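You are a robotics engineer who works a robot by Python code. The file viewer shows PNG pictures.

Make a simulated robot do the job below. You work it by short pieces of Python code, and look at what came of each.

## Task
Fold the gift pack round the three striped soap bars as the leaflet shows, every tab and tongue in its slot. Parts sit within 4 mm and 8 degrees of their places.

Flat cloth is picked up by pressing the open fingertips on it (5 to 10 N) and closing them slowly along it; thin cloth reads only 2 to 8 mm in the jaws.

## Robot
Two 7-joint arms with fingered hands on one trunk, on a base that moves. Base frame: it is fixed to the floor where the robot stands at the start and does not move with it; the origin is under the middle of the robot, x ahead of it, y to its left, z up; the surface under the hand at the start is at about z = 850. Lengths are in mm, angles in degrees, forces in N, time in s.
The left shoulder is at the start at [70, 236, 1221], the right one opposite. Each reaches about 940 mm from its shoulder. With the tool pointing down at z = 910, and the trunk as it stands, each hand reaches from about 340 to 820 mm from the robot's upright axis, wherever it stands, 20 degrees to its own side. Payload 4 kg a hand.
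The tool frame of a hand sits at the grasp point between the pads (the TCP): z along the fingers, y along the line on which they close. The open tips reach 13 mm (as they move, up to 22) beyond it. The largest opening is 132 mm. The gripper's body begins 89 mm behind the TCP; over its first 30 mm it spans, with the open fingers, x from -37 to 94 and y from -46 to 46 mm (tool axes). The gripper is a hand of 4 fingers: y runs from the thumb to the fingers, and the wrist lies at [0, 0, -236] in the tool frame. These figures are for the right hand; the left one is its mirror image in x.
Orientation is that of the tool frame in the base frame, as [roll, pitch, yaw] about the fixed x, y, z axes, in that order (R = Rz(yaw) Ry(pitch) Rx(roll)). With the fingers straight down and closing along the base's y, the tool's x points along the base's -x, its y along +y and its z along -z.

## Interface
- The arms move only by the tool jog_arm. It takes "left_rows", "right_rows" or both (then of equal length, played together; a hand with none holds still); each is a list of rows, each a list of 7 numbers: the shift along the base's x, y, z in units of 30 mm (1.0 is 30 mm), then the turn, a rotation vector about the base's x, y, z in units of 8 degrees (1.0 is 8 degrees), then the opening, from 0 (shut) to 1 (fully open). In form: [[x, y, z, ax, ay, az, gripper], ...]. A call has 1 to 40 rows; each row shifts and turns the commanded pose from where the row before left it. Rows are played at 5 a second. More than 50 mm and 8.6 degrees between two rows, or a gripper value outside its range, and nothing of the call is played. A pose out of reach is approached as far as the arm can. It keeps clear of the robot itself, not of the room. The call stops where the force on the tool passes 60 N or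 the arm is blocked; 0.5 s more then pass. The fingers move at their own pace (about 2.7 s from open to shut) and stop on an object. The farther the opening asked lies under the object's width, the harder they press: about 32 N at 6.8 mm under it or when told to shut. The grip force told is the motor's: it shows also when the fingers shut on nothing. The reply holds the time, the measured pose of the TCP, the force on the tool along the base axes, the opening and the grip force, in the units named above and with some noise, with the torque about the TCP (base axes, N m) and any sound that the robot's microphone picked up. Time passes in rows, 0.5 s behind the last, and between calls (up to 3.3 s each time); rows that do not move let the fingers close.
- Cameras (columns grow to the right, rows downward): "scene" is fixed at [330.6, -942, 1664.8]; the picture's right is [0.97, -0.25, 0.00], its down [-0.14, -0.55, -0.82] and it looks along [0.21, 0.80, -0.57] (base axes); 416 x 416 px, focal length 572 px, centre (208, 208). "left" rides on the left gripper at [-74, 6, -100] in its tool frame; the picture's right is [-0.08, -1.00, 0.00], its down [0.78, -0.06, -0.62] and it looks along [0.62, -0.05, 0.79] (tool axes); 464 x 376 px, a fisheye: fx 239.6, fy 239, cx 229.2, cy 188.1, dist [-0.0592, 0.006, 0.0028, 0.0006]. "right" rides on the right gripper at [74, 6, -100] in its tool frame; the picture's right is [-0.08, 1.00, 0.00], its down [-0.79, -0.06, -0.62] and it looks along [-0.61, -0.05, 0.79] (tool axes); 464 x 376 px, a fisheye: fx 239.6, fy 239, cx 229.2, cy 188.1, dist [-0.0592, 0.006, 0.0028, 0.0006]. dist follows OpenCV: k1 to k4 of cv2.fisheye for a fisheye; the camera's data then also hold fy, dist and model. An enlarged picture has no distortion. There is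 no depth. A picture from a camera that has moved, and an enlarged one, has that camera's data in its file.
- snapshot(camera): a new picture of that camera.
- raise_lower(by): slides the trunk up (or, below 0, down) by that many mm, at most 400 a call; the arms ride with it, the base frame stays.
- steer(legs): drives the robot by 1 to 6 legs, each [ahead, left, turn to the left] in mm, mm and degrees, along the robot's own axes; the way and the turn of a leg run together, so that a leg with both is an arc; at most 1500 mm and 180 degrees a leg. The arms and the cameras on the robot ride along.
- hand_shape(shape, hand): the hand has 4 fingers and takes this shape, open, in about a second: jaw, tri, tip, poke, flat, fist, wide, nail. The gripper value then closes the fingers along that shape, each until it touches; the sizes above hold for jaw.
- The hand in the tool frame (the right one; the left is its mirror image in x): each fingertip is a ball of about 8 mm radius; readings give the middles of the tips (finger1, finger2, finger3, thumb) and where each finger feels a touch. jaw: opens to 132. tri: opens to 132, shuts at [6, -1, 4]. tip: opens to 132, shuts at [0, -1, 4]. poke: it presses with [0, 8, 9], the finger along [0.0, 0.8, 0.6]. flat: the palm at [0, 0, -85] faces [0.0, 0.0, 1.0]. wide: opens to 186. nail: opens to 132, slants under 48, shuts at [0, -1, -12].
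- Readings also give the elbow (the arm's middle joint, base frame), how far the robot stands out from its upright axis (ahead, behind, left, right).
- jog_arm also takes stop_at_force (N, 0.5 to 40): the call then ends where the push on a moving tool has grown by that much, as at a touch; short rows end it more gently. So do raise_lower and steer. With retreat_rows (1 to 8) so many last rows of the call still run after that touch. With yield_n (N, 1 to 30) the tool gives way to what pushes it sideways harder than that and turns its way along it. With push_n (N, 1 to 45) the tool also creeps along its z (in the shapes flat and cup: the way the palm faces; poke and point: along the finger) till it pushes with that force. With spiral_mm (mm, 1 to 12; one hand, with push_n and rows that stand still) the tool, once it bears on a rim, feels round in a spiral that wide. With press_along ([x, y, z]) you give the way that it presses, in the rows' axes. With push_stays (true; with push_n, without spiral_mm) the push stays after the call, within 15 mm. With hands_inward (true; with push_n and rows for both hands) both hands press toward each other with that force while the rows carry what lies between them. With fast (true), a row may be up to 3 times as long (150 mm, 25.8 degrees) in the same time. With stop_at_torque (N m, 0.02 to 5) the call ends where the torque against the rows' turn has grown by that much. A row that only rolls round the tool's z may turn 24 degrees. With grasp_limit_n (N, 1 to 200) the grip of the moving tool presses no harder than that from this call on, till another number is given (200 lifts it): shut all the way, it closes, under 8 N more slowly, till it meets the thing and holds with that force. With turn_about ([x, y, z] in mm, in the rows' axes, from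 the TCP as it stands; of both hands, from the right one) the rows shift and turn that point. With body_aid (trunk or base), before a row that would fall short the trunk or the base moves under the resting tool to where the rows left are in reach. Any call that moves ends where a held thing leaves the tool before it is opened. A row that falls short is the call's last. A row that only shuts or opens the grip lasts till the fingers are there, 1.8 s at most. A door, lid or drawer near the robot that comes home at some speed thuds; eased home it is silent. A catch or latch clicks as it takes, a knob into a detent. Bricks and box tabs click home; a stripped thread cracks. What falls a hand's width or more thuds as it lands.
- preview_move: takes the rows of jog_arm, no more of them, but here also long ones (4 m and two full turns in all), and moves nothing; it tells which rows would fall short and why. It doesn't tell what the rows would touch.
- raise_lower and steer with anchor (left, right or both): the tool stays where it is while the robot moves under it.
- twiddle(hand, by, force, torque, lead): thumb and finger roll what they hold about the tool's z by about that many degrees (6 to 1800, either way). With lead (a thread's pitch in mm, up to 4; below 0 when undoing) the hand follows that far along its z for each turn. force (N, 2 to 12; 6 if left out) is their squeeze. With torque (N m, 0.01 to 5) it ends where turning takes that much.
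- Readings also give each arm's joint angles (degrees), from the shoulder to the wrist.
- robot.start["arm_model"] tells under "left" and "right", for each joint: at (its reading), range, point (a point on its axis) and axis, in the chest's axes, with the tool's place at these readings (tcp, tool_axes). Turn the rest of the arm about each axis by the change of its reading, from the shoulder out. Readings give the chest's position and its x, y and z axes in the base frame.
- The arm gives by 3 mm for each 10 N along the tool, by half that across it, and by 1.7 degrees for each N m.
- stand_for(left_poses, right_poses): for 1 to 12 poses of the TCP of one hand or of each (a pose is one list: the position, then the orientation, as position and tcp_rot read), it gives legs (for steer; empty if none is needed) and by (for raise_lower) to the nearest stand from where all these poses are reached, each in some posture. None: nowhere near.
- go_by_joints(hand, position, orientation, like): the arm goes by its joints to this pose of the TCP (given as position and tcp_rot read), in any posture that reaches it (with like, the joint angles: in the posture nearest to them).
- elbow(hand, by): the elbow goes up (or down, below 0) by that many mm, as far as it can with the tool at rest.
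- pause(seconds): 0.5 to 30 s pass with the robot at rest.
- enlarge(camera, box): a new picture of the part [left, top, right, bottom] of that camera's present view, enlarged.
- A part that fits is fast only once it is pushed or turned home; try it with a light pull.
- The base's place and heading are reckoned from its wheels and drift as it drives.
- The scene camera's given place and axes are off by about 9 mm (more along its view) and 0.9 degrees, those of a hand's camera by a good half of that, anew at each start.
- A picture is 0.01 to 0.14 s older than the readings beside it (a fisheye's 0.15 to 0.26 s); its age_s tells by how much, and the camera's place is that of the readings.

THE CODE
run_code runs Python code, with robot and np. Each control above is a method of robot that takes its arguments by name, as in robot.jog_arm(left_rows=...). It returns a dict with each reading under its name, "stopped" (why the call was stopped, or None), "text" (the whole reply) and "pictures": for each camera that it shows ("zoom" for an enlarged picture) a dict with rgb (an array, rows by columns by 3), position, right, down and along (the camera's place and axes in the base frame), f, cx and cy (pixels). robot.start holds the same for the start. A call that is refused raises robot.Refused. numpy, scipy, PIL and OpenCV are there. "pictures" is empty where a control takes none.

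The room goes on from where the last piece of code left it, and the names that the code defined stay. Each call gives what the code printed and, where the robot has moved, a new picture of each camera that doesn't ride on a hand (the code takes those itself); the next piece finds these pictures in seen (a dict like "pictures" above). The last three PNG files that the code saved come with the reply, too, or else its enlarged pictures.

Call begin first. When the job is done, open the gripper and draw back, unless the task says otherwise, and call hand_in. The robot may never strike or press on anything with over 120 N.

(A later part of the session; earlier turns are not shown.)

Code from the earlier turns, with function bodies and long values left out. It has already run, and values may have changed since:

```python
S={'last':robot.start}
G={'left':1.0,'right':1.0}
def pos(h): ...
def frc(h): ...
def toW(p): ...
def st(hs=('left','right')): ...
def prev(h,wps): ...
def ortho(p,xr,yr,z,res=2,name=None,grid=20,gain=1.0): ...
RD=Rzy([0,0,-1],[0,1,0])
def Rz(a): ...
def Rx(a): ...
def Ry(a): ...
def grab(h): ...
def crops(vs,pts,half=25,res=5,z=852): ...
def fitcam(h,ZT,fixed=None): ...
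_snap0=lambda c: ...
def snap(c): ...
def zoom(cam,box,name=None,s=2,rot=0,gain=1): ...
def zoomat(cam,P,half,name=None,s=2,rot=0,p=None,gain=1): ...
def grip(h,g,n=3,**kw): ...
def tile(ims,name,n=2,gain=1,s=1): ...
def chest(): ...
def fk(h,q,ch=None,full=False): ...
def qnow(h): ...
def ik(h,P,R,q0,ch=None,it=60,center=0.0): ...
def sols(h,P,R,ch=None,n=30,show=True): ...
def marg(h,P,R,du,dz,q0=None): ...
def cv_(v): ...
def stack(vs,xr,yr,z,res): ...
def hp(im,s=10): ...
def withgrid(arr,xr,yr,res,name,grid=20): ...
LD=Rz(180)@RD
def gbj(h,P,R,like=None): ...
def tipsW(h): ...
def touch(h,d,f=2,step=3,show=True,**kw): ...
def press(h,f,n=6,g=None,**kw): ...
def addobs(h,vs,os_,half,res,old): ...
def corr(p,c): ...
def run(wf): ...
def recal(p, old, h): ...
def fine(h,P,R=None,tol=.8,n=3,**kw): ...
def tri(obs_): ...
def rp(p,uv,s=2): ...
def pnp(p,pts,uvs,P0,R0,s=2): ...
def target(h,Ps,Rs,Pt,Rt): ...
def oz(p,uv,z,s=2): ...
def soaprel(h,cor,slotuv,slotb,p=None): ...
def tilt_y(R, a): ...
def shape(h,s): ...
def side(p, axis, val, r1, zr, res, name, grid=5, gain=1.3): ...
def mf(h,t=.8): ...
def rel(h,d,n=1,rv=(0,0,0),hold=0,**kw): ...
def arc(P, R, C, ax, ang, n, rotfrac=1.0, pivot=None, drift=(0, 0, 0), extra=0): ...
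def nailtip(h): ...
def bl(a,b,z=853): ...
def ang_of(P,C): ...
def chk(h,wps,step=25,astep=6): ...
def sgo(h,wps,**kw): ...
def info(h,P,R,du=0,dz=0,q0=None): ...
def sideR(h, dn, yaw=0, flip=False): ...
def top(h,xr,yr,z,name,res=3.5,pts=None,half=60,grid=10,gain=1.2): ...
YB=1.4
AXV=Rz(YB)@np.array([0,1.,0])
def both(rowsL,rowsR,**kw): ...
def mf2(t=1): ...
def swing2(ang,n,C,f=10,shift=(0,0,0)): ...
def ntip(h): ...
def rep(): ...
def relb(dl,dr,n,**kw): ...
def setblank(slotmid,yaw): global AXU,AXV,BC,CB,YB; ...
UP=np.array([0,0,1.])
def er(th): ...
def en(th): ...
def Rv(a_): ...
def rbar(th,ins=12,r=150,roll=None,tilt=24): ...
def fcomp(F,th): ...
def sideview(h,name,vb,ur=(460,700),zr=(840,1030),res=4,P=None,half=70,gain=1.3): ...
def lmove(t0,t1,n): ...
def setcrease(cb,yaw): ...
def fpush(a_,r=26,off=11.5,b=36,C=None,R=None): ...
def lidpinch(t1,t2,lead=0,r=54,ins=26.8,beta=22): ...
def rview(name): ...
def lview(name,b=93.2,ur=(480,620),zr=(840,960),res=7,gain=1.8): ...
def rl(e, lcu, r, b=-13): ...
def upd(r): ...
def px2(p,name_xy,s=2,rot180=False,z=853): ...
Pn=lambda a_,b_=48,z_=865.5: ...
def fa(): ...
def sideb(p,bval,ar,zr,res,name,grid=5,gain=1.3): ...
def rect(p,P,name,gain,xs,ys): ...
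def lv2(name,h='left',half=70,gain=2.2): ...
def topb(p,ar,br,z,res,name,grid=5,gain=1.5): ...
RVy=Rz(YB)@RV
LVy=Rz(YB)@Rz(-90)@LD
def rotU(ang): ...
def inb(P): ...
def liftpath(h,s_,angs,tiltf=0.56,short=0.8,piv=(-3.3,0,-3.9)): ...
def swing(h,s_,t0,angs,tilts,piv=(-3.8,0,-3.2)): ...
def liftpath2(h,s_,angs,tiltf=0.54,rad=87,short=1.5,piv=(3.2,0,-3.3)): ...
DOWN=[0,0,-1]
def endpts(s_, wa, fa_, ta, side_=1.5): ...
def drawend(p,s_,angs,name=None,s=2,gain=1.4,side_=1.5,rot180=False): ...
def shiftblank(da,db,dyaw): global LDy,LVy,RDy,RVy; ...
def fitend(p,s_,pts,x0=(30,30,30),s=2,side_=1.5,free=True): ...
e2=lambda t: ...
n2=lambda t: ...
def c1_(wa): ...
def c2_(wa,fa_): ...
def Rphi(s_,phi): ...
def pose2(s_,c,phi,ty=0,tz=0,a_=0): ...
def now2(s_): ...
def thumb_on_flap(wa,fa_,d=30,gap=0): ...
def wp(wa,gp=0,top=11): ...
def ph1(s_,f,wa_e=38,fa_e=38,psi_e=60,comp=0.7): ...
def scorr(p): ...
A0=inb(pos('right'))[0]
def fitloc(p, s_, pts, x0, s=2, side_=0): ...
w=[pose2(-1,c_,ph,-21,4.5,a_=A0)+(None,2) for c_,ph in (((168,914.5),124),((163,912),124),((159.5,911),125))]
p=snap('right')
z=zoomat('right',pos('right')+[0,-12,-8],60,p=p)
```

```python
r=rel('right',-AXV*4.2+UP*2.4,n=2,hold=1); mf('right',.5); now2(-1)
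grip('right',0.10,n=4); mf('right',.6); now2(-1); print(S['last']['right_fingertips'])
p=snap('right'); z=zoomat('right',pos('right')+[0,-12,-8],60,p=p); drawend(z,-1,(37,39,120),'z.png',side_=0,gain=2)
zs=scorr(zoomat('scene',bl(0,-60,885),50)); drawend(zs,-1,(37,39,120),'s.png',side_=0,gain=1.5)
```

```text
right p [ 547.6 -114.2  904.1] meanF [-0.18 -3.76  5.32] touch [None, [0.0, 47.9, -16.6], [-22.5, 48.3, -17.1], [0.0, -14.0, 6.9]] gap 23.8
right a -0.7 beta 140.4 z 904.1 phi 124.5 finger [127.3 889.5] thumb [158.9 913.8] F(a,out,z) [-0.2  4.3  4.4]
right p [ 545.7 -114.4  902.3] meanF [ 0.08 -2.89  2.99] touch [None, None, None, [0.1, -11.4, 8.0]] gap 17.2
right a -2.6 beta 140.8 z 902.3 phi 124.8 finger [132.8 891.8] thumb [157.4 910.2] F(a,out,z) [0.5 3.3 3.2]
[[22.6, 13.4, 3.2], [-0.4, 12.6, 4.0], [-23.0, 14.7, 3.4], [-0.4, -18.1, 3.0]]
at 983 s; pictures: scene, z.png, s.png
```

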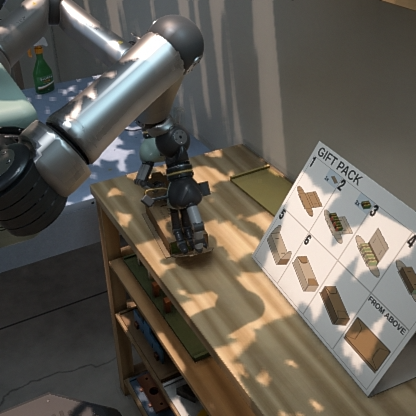

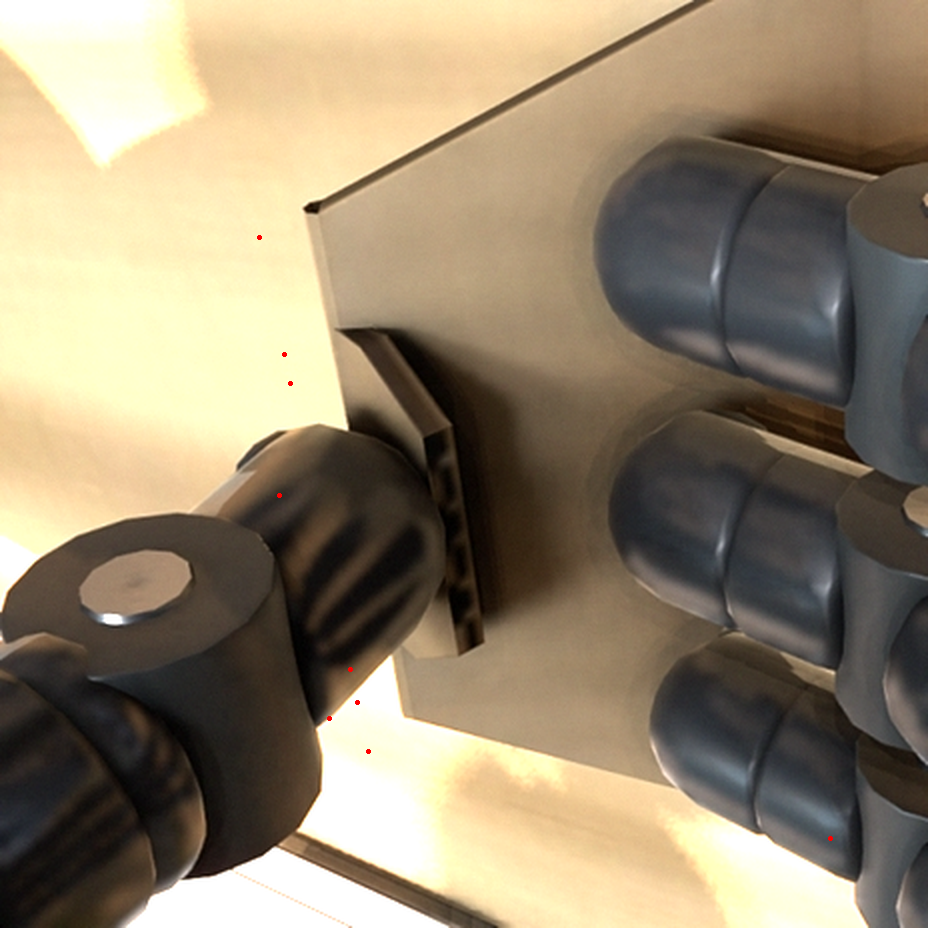

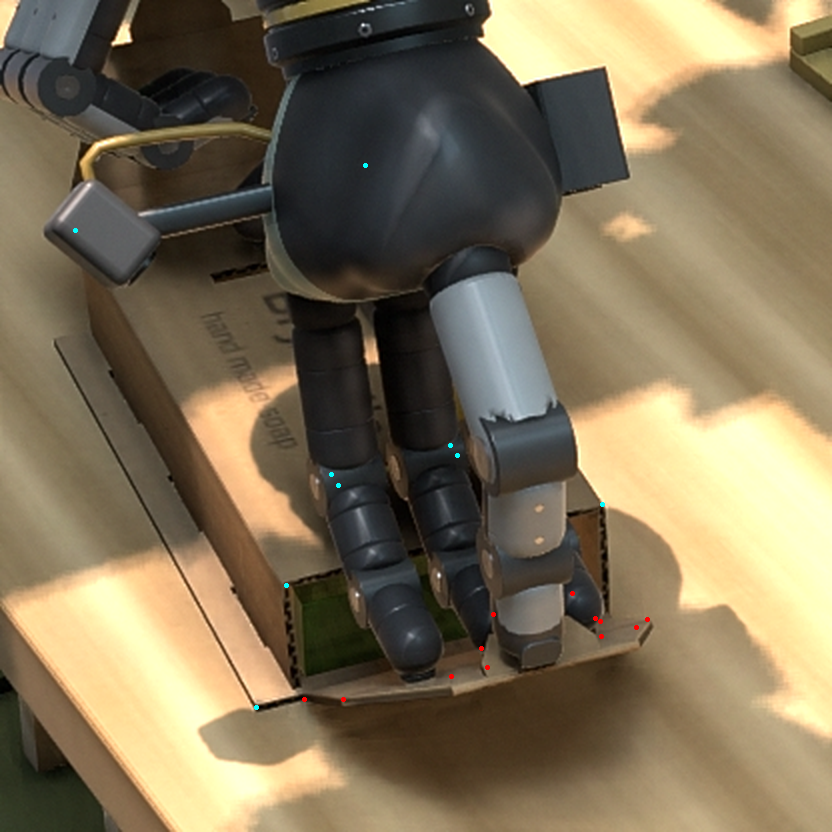

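```python
grip('right',0.065,n=4); mf('right',.6); now2(-1); print(S['last']['right_fingertips'])
p=snap('right'); z=zoomat('right',pos('right')+[0,-12,-8],60,p=p); drawend(z,-1,(37,39,120),'z.png',side_=0,gain=2)
t_,phi_=now2(-1)
sgo('right',[pose2(-1,t_+9*e2(30),phi_,a_=A0)+(0.14,4),pose2(-1,t_+13*e2(36)+4*e2(phi_),phi_,a_=A0)+(0.16,2)],show=False); mf('right',.8); now2(-1)
p=snap('right'); z=zoomat('right',pos('right')+[0,-5,-12],60,p=p); drawend(z,-1,(37,39,120),'z2.png',side_=0,gain=2)
```

```text
right p [ 545.5 -114.3  902.3] meanF [-0.06 -2.38  3.05] touch [None, None, None, [0.5, -10.8, 9.3]] gap 14.2
right a -2.8 beta 140.7 z 902.3 phi 124.8 finger [133.9 893.1] thumb [156.5 909.3] F(a,out,z) [1.3 3.  3.2]
[[23.2, 12.9, 2.9], [0.1, 10.8, 3.7], [-22.6, 13.5, 3.8], [0.6, -17.0, 3.3]]
right a -2.8 beta 140.7 z 902.3 phi 124.8 finger [133.9 893.1] thumb [156.5 909.3] F(a,out,z) [1.3 3.  3.2]
right p [ 546.2 -122.   913.7] meanF [ 0.38 -0.08 -0.04] touch None gap 20.8
right a -1.2 beta 148.3 z 913.7 phi 124.9 finger [135.8 898.9] thumb [165.9 921.7] F(a,out,z) [ 0.4 -0.4  0.5]
at 991 s; pictures: scene, z.png, z2.png
```

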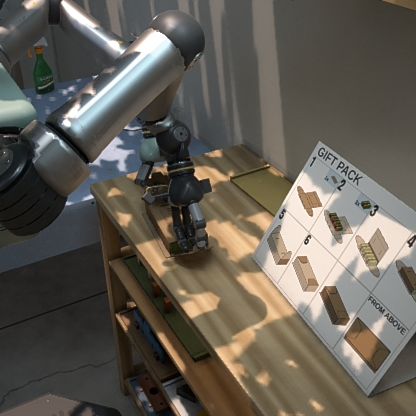

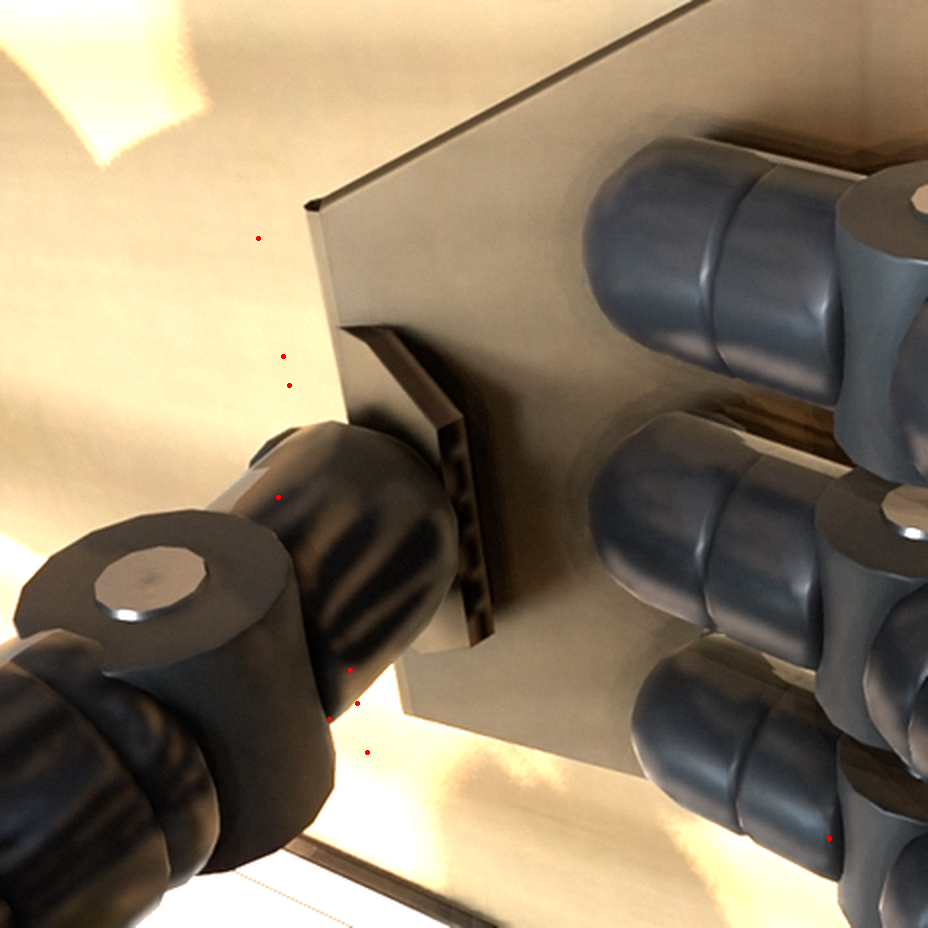

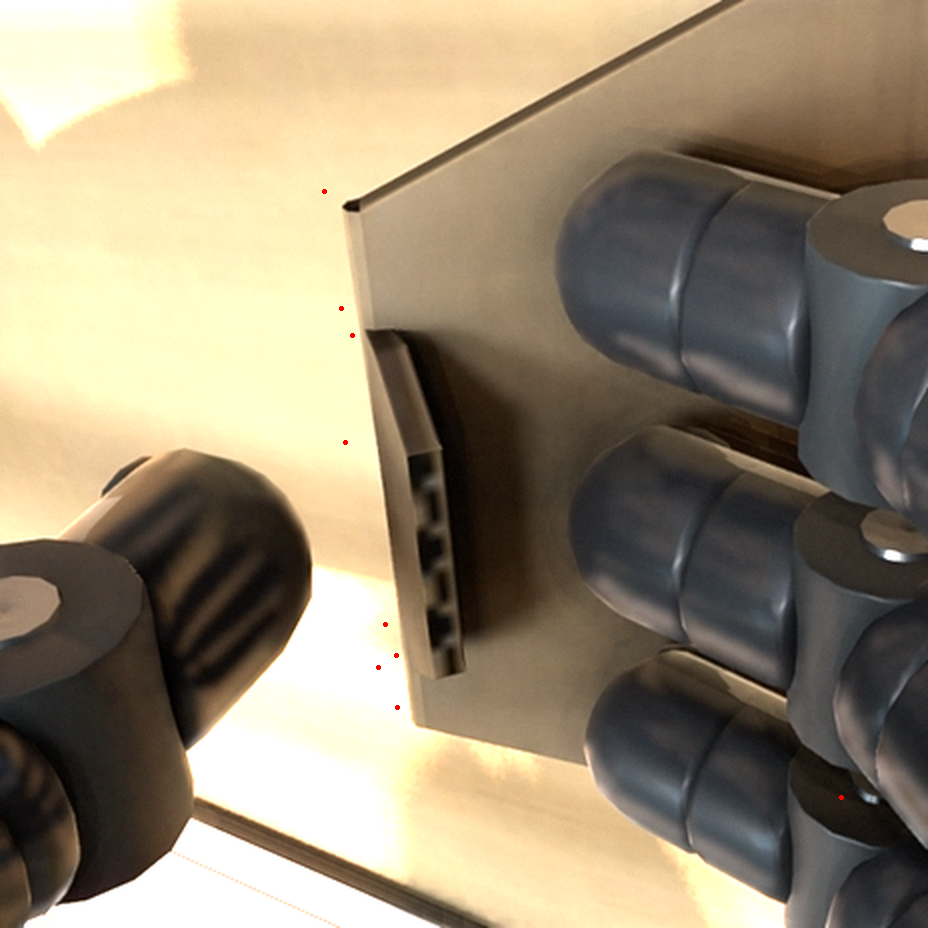

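```python
x2=fitloc(z,-1,{'shf':(346,208),'sif':(366,329),'tcf':(389,336),'ttf':(425,453),'ttb':(450,675),'shb':(414,725)},(42,42,142))
t_,phi_=now2(-1)
sgo('right',[pose2(-1,t_+12*e2(135),phi_-4,a_=A0)+(0.16,2),pose2(-1,t_+26*e2(138),phi_-12,a_=A0)+(0.18,3),pose2(-1,t_+45*e2(125),phi_-25,a_=A0)+(0.3,3)],show=False); mf('right',.8); now2(-1)
sgo('right',[pose2(-1,(150,960),75,a_=-30)+(0.8,)],show=False); mf('right',.8); now2(-1)
p=snap('right'); z=zoomat('right',bl(-15,-130,895),70,p=p); drawend(z,-1,(50,55,150),'z.png',side_=0,gain=1.6)
```

```text
fa,ta [ 43.1 139.6] a 0.6 crease [159.1 903.3] rms 3.9
right a -1.2 beta 148.3 z 913.7 phi 124.9 finger [135.8 898.9] thumb [165.9 921.7] F(a,out,z) [ 0.4 -0.4  0.5]
right p [548.5 -95.6 949. ] meanF [0.14 0.33 0.24] touch None gap 39.0
right a -1.9 beta 121.8 z 949.0 phi 99.8 finger [ 94.7 939.9] thumb [150.6 950. ] F(a,out,z) [ 0.3 -0.3 -0.7]
right p [ 518.8 -119.8  960.9] meanF [ 0.13  0.25 -0.13] touch None gap 104.0
right a -28.7 beta 149.2 z 960.9 phi 75.0 finger [ 90.  971.6] thumb [208.6 942.3] F(a,out,z) [-0.9  0.4 -0.3]
at 997 s; pictures: scene, z.png
```

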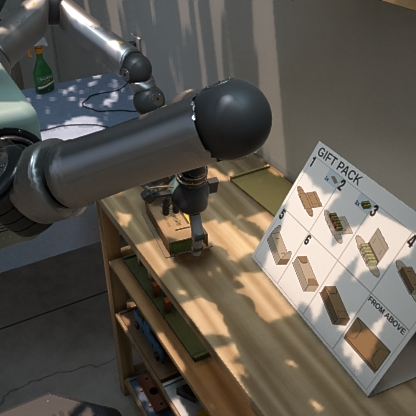

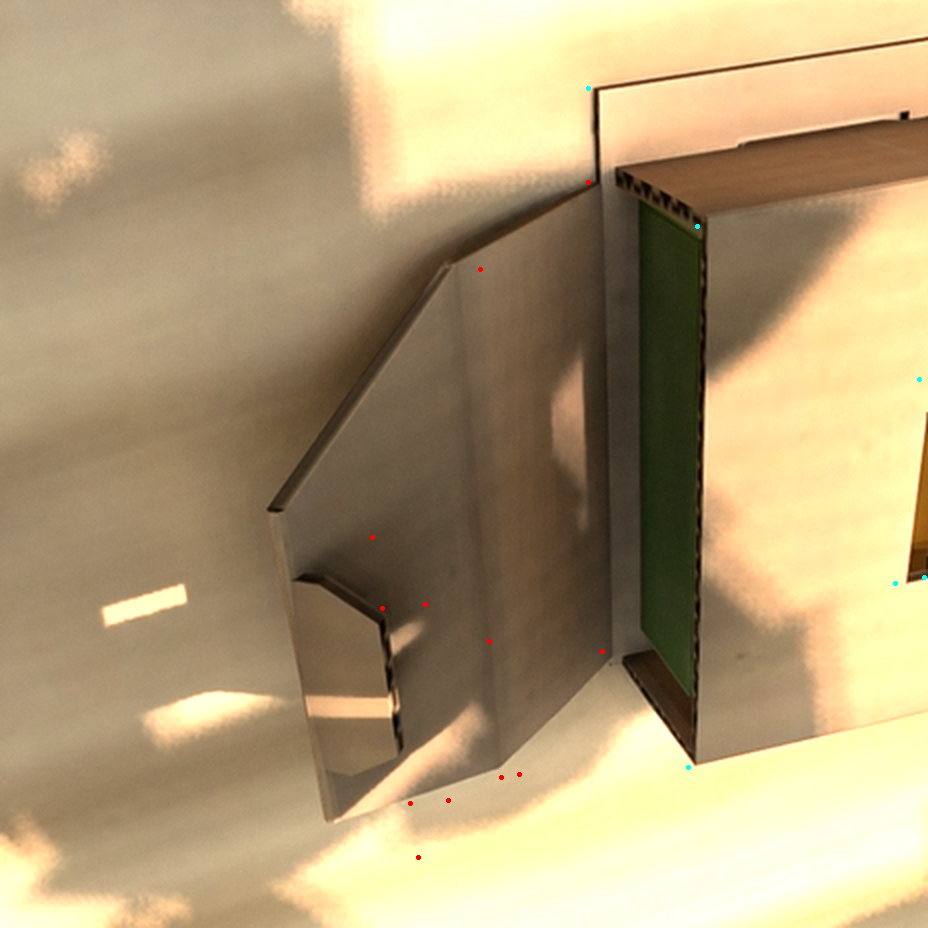

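```python
x=fitend(z,-1,{'w0f':(597,184),'w1f':(449,265),'shf':(271,511),'shb':(328,821),'w1b':(499,770),'ttf':(384,617),'ttb':(401,752),'tcf':(320,577)},x0=(42,44,140),side_=0)
for c_,ph in (((150,885),50),((97,925),90),((75,915),105),((62,903),115),((62,903),120)):
    P,R=pose2(-1,c_,ph,-22,4.5); info('right',P,R)
    P,R=pose2(1,c_,ph,-22,4.5); info('left',P,R)
print(pos('left'), qnow('left'))
```

```text
angles [ 41.8  40.  146.7] da,db [-0.1  1.3] rms 2.9
right [ 549. -110.  903.] m 18 [ 77.  65. -89. 126. -48.   6.  66.] elbow [ 360. -538. 1178.] j5 [ 519. -308. 1145.] wrist [ 531. -261. 1084.]
left [580. 160. 903.] m 31 [ 86.  63. -97. 111. -53.  24.  46.] elbow [ 373.  530. 1202.] j5 [ 578.  343. 1153.] wrist [ 598.  311. 1084.]
right [556. -49. 930.] m 22 [ 117.   16. -117.  115.  -62.   16.  104.] elbow [ 500. -305. 1361.] j5 [ 535.  -52. 1241.] wrist [ 556.  -49. 1166.]
left [573. 100. 930.] m 20 [ 117.   24. -119.  116.  -64.   15.   83.] elbow [ 489.  349. 1355.] j5 [ 553.   99. 1242.] wrist [ 573.  100. 1166.]
right [558. -27. 914.] m 18 [ 118.   -4. -123.  102.  -66.   26.  106.] elbow [ 501. -187. 1367.] j5 [ 534.   47. 1213.] wrist [ 565.   34. 1142.]
left [571.  77. 914.] m 17 [ 119.    4. -124.  109.  -67.   19.   91.] elbow [ 502.  231. 1372.] j5 [ 536.    1. 1214.] wrist [ 564.   17. 1142.]
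right [560. -15. 898.] m 6 [ 116.  -17. -127.   90.  -72.   33.  102.] elbow [ 491. -114. 1344.] j5 [ 532.  109. 1176.] wrist [ 571.   85. 1112.]
left [569.  65. 898.] m 13 [ 117.   -9. -127.  102.  -71.   22.   93.] elbow [ 499.  156. 1358.] j5 [ 525.  -60. 1178.] wrist [ 558.  -34. 1112.]
right [560. -15. 896.] m 1 [ 115.  -22. -130.   85.  -75.   36.   99.] elbow [ 482.  -84. 1332.] j5 [ 531.  132. 1159.] wrist [ 573.  102. 1101.]
left [569.  66. 896.] m 9 [ 117.  -14. -129.   98.  -73.   25.   93.] elbow [ 494.  127. 1350.] j5 [ 519.  -82. 1163.] wrist [ 556.  -52. 1101.]
[574.46  94.23 904.4 ] [ 112.3   42.7 -124.8  118.7  -41.7   15.   -20.4]
at 997 s; pictures: none, as the robot has not moved
```

```python
shiftblank(0,1.0,0)
def thumbpose(s_,wa,fa_,phi,d=35,gap=0,g=0.2,a_=0):
    ps=np.radians(fa_-phi); r_=1.5+max(8.0,10.5*np.sin(ps)-1.4*np.cos(ps))+gap
    return pose2(s_,c1_(wa)+d*e2(fa_)-r_*n2(fa_),phi,-10-66*g,4,a_=a_)
sgo('right',[thumbpose(-1,42,40,52,d=85,gap=4)+(0.2,),thumbpose(-1,42,40,52,d=35,gap=5)+(0.2,)],show=False); mf('right',.5); now2(-1)
w=[]
for wa in np.linspace(42,90,10):
    f=(wa-42)/48; w.append(thumbpose(-1,wa,wa-2+15*min((wa-42)/33,1),52+38*f)+(None,1))
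for fa2 in np.linspace(103,135,6)[1:]:
    w.append(thumbpose(-1,90.5,fa2,90,d=35+3*(fa2-103)/32)+(None,1))
sgo('right',w,show=False); mf('right',.5); now2(-1)
p=snap('right'); drawend(p,-1,(90.5,135,235),'r.png',side_=0,gain=1.3)
zs=scorr(zoomat('scene',bl(0,-80,885),30)); drawend(zs,-1,(90.5,135,235),'s.png',side_=0,gain=1.5)
```

```text
[564.58  26.16   0.  ] -6.6000000000000005
right p [ 546.4 -120.7  911.4] meanF [ 0.25  0.07 -0.3 ] touch None gap 26.5
right a -1.2 beta 148.0 z 911.4 phi 52.2 finger [128.4 919.3] thumb [163.7 895.7] F(a,out,z) [-0.6  0.5  0.6]
right p [559.6 -27.6 928.2] meanF [-0.62 -3.88  0.28] touch [None, None, None, [0.1, -15.7, 9.0]] gap 25.6
right a 1.3 beta 54.0 z 928.2 phi 90.1 finger [ 32.6 923.3] thumb [ 74.9 923.6] F(a,out,z) [0.2 4.2 1. ]
at 1003 s; pictures: scene, r.png, s.png
```

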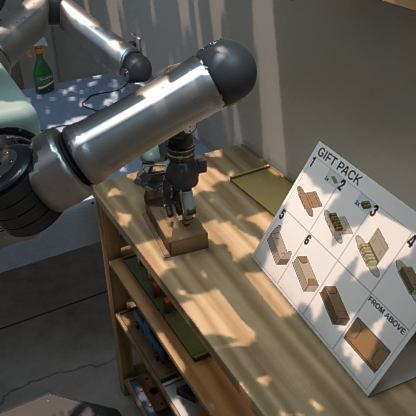

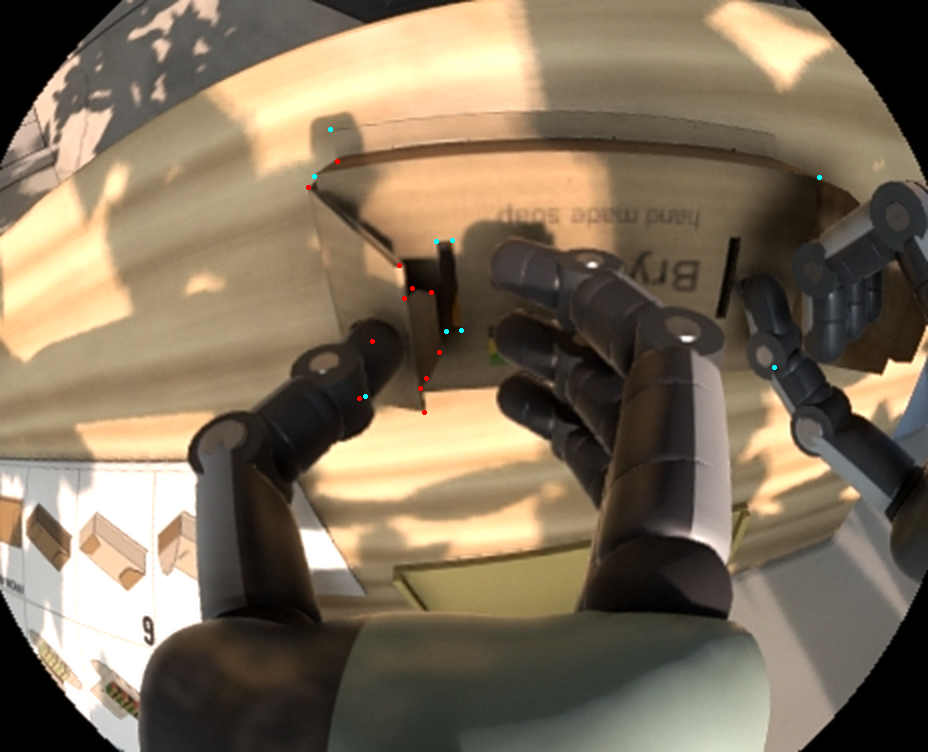

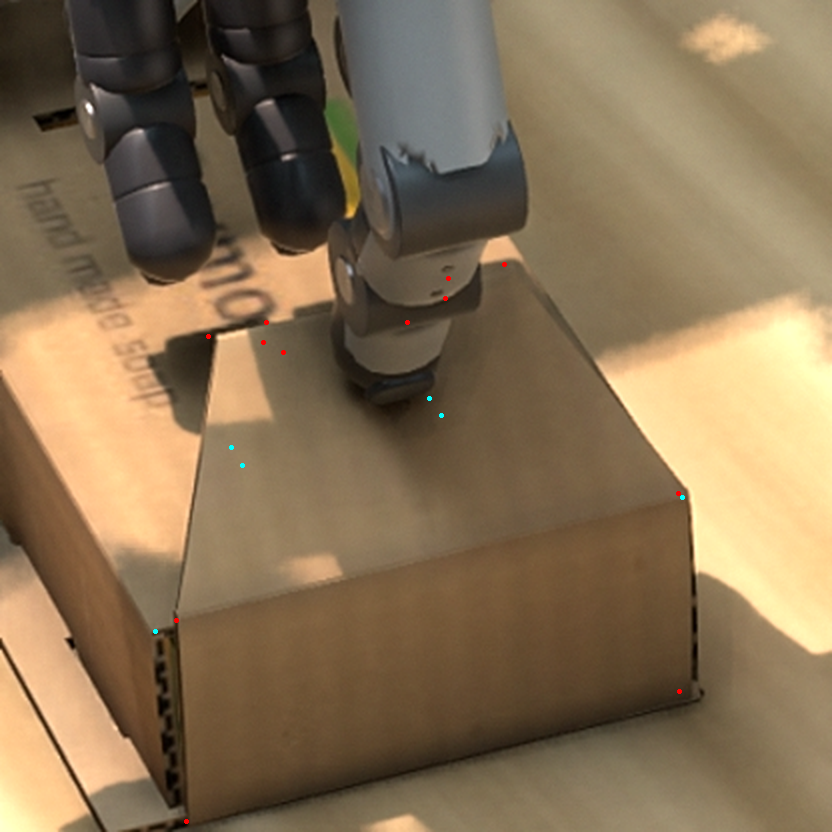

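```python
w=[thumbpose(-1,90.5-1.5*f,135+25*f,90-3*f,d=37-1*f)+(None,1) for f in np.linspace(0,1,7)[1:]]
sgo('right',w,show=False); mf('right',.5); now2(-1)
p=snap('right'); z=zoomat('right',bl(-15,-65,893),50,p=p); drawend(z,-1,(90,160,260),'z.png',side_=0,gain=1.8)
zs=scorr(zoomat('scene',bl(-10,-50,885),22)); drawend(zs,-1,(90,160,260),'s.png',side_=0,gain=1.5)
```

```text
right p [559.6 -13.8 920.7] meanF [-0.68 -1.78  2.58] touch [None, None, None, [0.4, -24.4, 14.0]] gap 26.7
right a -0.4 beta 40.3 z 920.7 phi 87.1 finger [ 18.6 916.9] thumb [ 62.5 916.7] F(a,out,z) [0.1 0.7 2.6]
at 1005 s; pictures: scene, z.png, s.png
```

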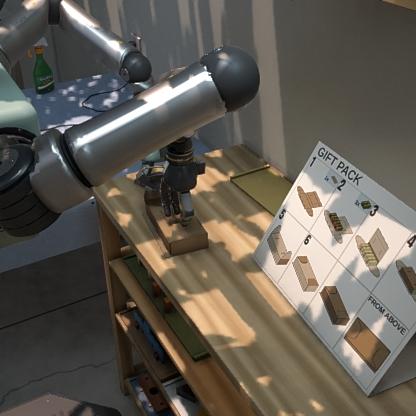

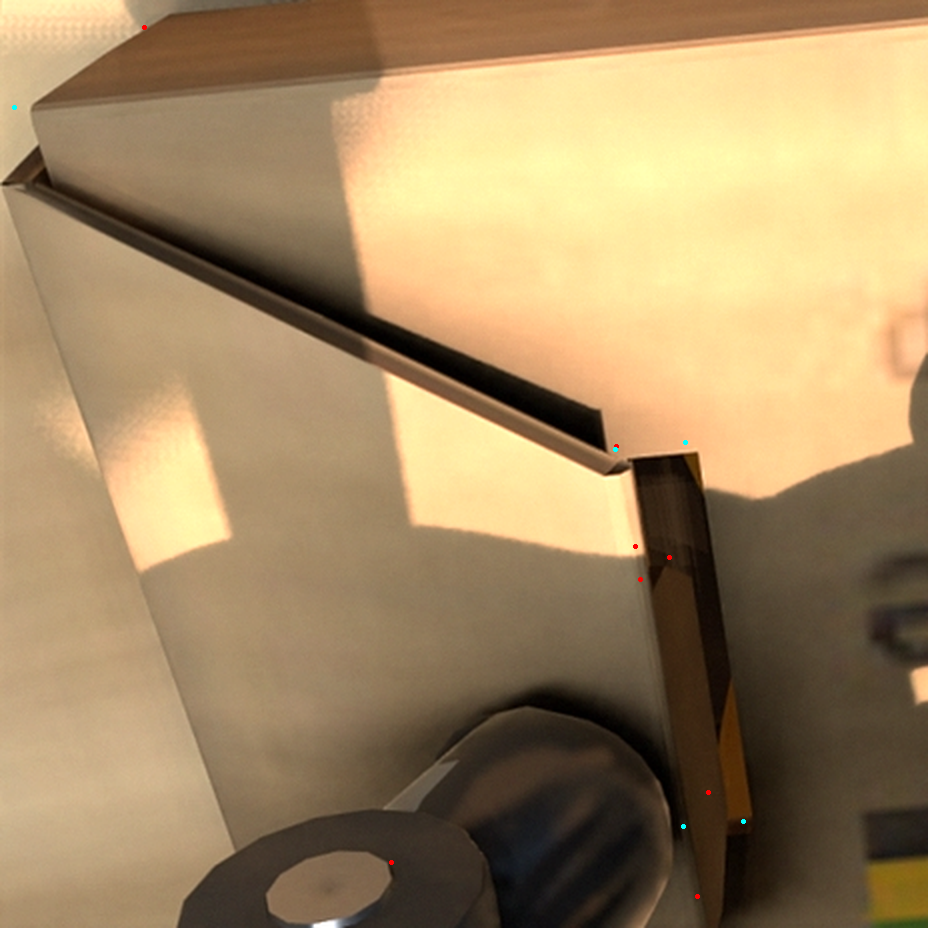

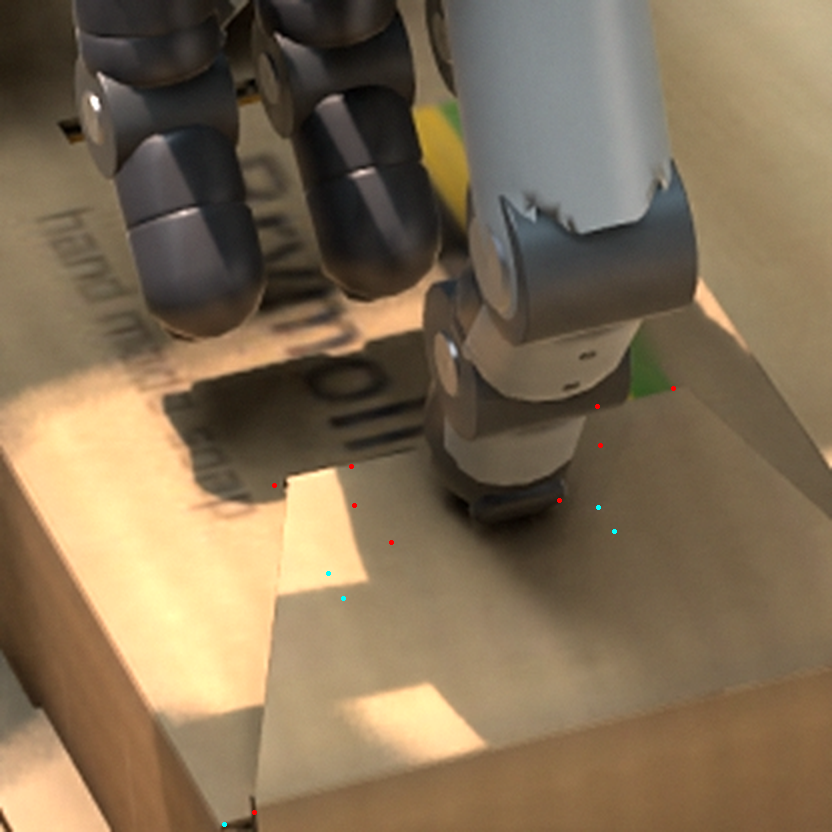

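```python
r=rel('right',AXV*0.8-UP*7,n=6,stop_at_force=4); st(('right',)); mf('right',.5); now2(-1)
p=snap('right'); z=zoomat('right',bl(-10,-60,893),50,p=p); drawend(z,-1,(90,171,270),'z.png',side_=0,gain=1.8)
```

```text
right p [560.4 -12.4 914.1] z [ 0.01  0.05 -1.  ] y [0.11 0.99 0.05] F [-0.2 -1.3  2.3] gap 24.5 gf 0.0 jaw
  t 1007.0 stopped None {'left_still pressing with': 9, 'left_touch': [None, None, None, [-5.9, 4.1, 14.9]], 'right_touch': [None, None, None, [-0.3, -25.5, 14.5]], "right joints allow a turn about the tool's z of": [70.0, -290.0]}
right p [560.4 -12.5 913.7] meanF [-0.46  0.04  2.39] touch [None, None, None, [-0.3, -24.3, 13.7]] gap 25.8
right a 0.3 beta 38.8 z 913.7 phi 87.0 finger [ 17.2 909.9] thumb [ 61. 910.] F(a,out,z) [-0.9  0.1  1.7]
at 1007 s; pictures: scene, z.png
```

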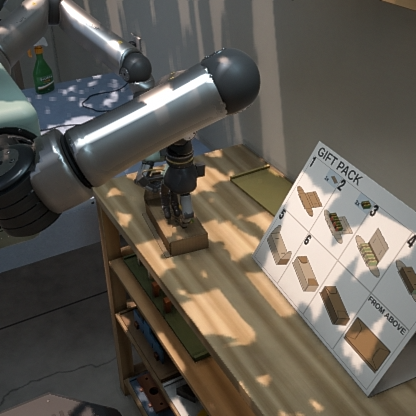

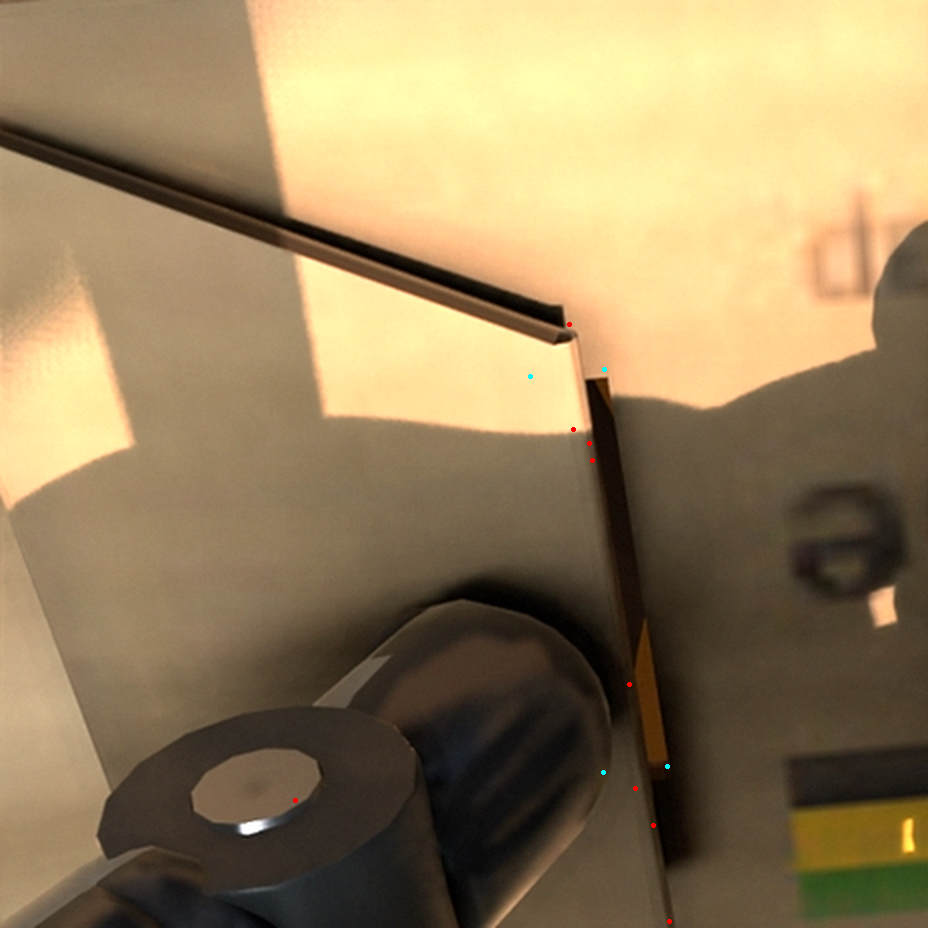

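```python
r=rel('right',-UP*4,n=4,stop_at_force=5); st(('right',))
r=press('right',8,n=8,push_stays=True,press_along=DOWN); mf('right',.5); now2(-1)
p=snap('right'); z=zoomat('right',bl(-10,-60,893),50,p=p); drawend(z,-1,(90,180,270),'z.png',side_=0,gain=1.8)
zs=scorr(zoomat('scene',bl(-10,-70,885),28)); drawend(zs,-1,(90,180,270),'s.png',side_=0,gain=1.5)
```

```text
SOUND: heard: click
right p [560.3 -13.3 911.1] z [ 0.01  0.05 -1.  ] y [0.12 0.99 0.05] F [0.8 2.  6.3] gap 26.4 gf 0.0 jaw
  t 1008.8 stopped None {'left_still pressing with': 9, 'left_touch': [None, None, None, [-6.4, 2.9, 14.3]], 'right_touch': [None, None, None, [1.0, -24.4, 14.3]], "right joints allow a turn about the tool's z of": [70.0, -290.0], 'heard': 'click'}
right p [560.8 -11.9 909.4] z [ 0.01  0.05 -1.  ] y [0.12 0.99 0.05] F [0.6 3.  6.5] gap 26.2 gf 0.0 jaw
  t 1010.8 stopped None {'left_mean force': [0.15, -0.06, 8.96], 'left_still pressing with': 9, 'left_touch': [None, None, None, [-5.6, 2.4, 14.2]], 'right_mean force': [-0.14, 1.85, 6.93], 'right_still pressing with': 8, 'right_touch': [None, None, None, [1.7, -25.1, 14.9]], "right joints allow a turn about the tool's z of": [70.0, -290.0]}
right p [560.9 -11.7 909.1] meanF [0.3  2.21 6.58] touch [None, None, None, [1.0, -25.0, 14.2]] gap 27.3
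right a 0.7 beta 38.0 z 909.1 phi 87.0 finger [ 16.4 905.3] thumb [ 59.9 904.6] F(a,out,z) [-0.4 -1.9  9.7]
at 1011 s; pictures: scene, z.png, s.png
```

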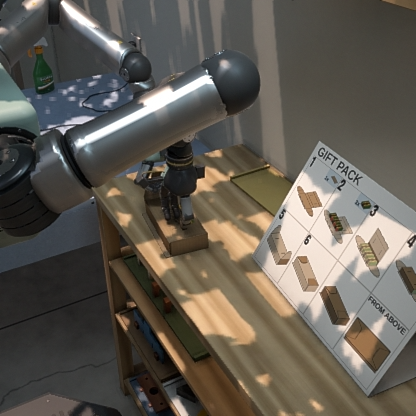

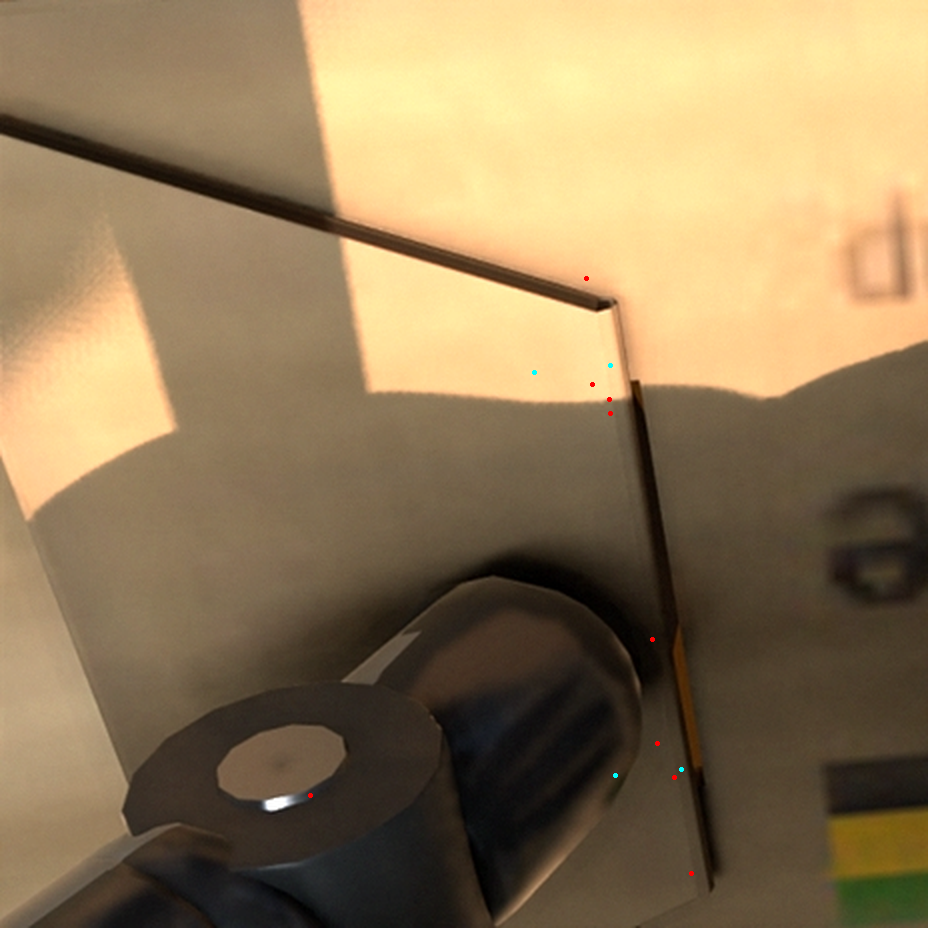

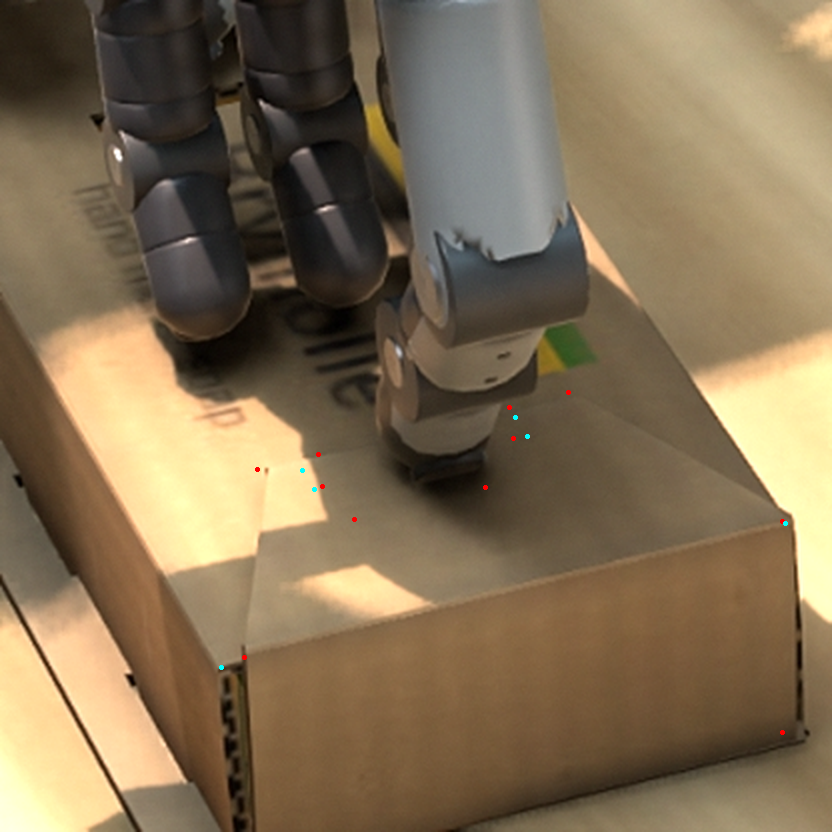

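```python
for i in range(2): rel('right',[0,0,4],n=2); mf('right',.5)
rel('right',[0,-10,35],n=4)
zs=scorr(zoomat('scene',bl(-10,-60,885),34)); drawend(zs,-1,(90,180,270),'s.png',side_=0,gain=1.4)
sgo('right',[(bl(0,-90,985),Rz(YB+45)@RD,0.1),(bl(0,-85,975),rotU(25)@RVy,0.0)],astep=8)
shape('right','poke'); G['right']=0.0
sgo('right',[(bl(0,-70,940),rotU(25)@RVy,0.0),(bl(0,-68,917),rotU(25)@RVy,0.0)])
r=rel('right',[0,0,-14],n=10,stop_at_force=2); r=press('right',9,n=7,push_stays=True,press_along=DOWN); print(inb(pos('right')))
rel('left',[0,-6,30],n=4); sgo('left',[(bl(0,75,995),rotU(-15)@LVy,0.0)])
shape('left','jaw'); G['left']=1.0
sgo('left',[(bl(0,120,1000),Rz(YB-45)@LD,0.8),pose2(1,(135,985),72,a_=-30)+(0.8,)],astep=8)
mf('left',.8); now2(1)
p=snap('left'); z=zoomat('left',bl(-15,122,900),70,p=p); drawend(z,1,(58,60,57),'z.png',side_=0,gain=1.6)
```

```text
right p [561.  -11.4 909.9] meanF [0.26 1.76 4.4 ] touch [None, None, None, [1.2, -27.0, 15.5]] gap 26.4
right p [558.8 -12.8 913.7] meanF [-0.01  0.09 -0.17] touch None gap 26.6
right p [555.5 -59.4 975.2] z [ 0.05  0.42 -0.91] y [-0.99  0.11  0.  ] F [-0.6  0.2  0.2] gap 0.2 gf 15.5 jaw
  t 1018.1 stopped None {'left_still pressing with': 9, 'left_touch': [None, None, None, [-6.2, 2.6, 13.8]], "right joints allow a turn about the tool's z of": [170.0, -180.0]}
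right p [556.7 -40.1 918.1] z [ 0.05  0.42 -0.91] y [-0.99  0.12  0.  ] F [ 0.2 -1.3 -1.1] gap 0.2 gf 0.0 poke
  t 1020.8 stopped None {'left_still pressing with': 9, 'left_touch': [None, None, None, [-5.8, 2.1, 14.0]], "right joints allow a turn about the tool's z of": [170.0, -180.0]}
right p [559.  -41.1 908.2] z [ 0.05  0.43 -0.9 ] y [-0.99  0.12 -0.  ] F [ 0.3 -0.1 10.5] gap 0.2 gf 0.1 poke
  t 1024.8 stopped None {'left_mean force': [-0.48, 0.68, 8.16], 'left_still pressing with': 9, 'left_touch': [None, None, None, [-5.9, 3.5, 13.5]], 'right_mean force': [0.61, 0.54, 7.9], 'right_still pressing with': 9, 'right_touch': [None, None, None, [6.8, 4.3, 14.6]], "right joints allow a turn about the tool's z of": [170.0, -180.0]}
[  2.2  -67.43 908.2 ]
left p [570.6 101.1 994.4] z [-0.02 -0.25 -0.97] y [-0.99  0.11 -0.01] F [ 0.8 -0.   0.7] gap 0.1 gf 0.1 poke
  t 1027.3 stopped None {'right_still pressing with': 9, 'right_touch': [None, None, None, [5.3, 3.0, 14.1]], "left joints allow a turn about the tool's z of": [170.0, -190.0]}
left p [551.5 163.9 987.3] z [-0.03 -0.31 -0.95] y [-0.1  -0.94  0.31] F [-1.  -0.  -0.1] gap 105.3 gf 0.2 jaw
  t 1031.3 stopped None {'right_still pressing with': 9, 'right_touch': [None, None, None, [5.0, 2.6, 13.8]], "left joints allow a turn about the tool's z of": [240.0, -100.0]}
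left p [551.6 163.7 987.4] meanF [0.35 0.13 0.04] touch None gap 105.3
left a -28.7 beta 135.2 z 987.4 phi 71.7 finger [  76.7 1000.2] thumb [193.5 963.8] F(a,out,z) [0.4 0.  0. ]
at 1032 s; pictures: scene, s.png, z.png
```

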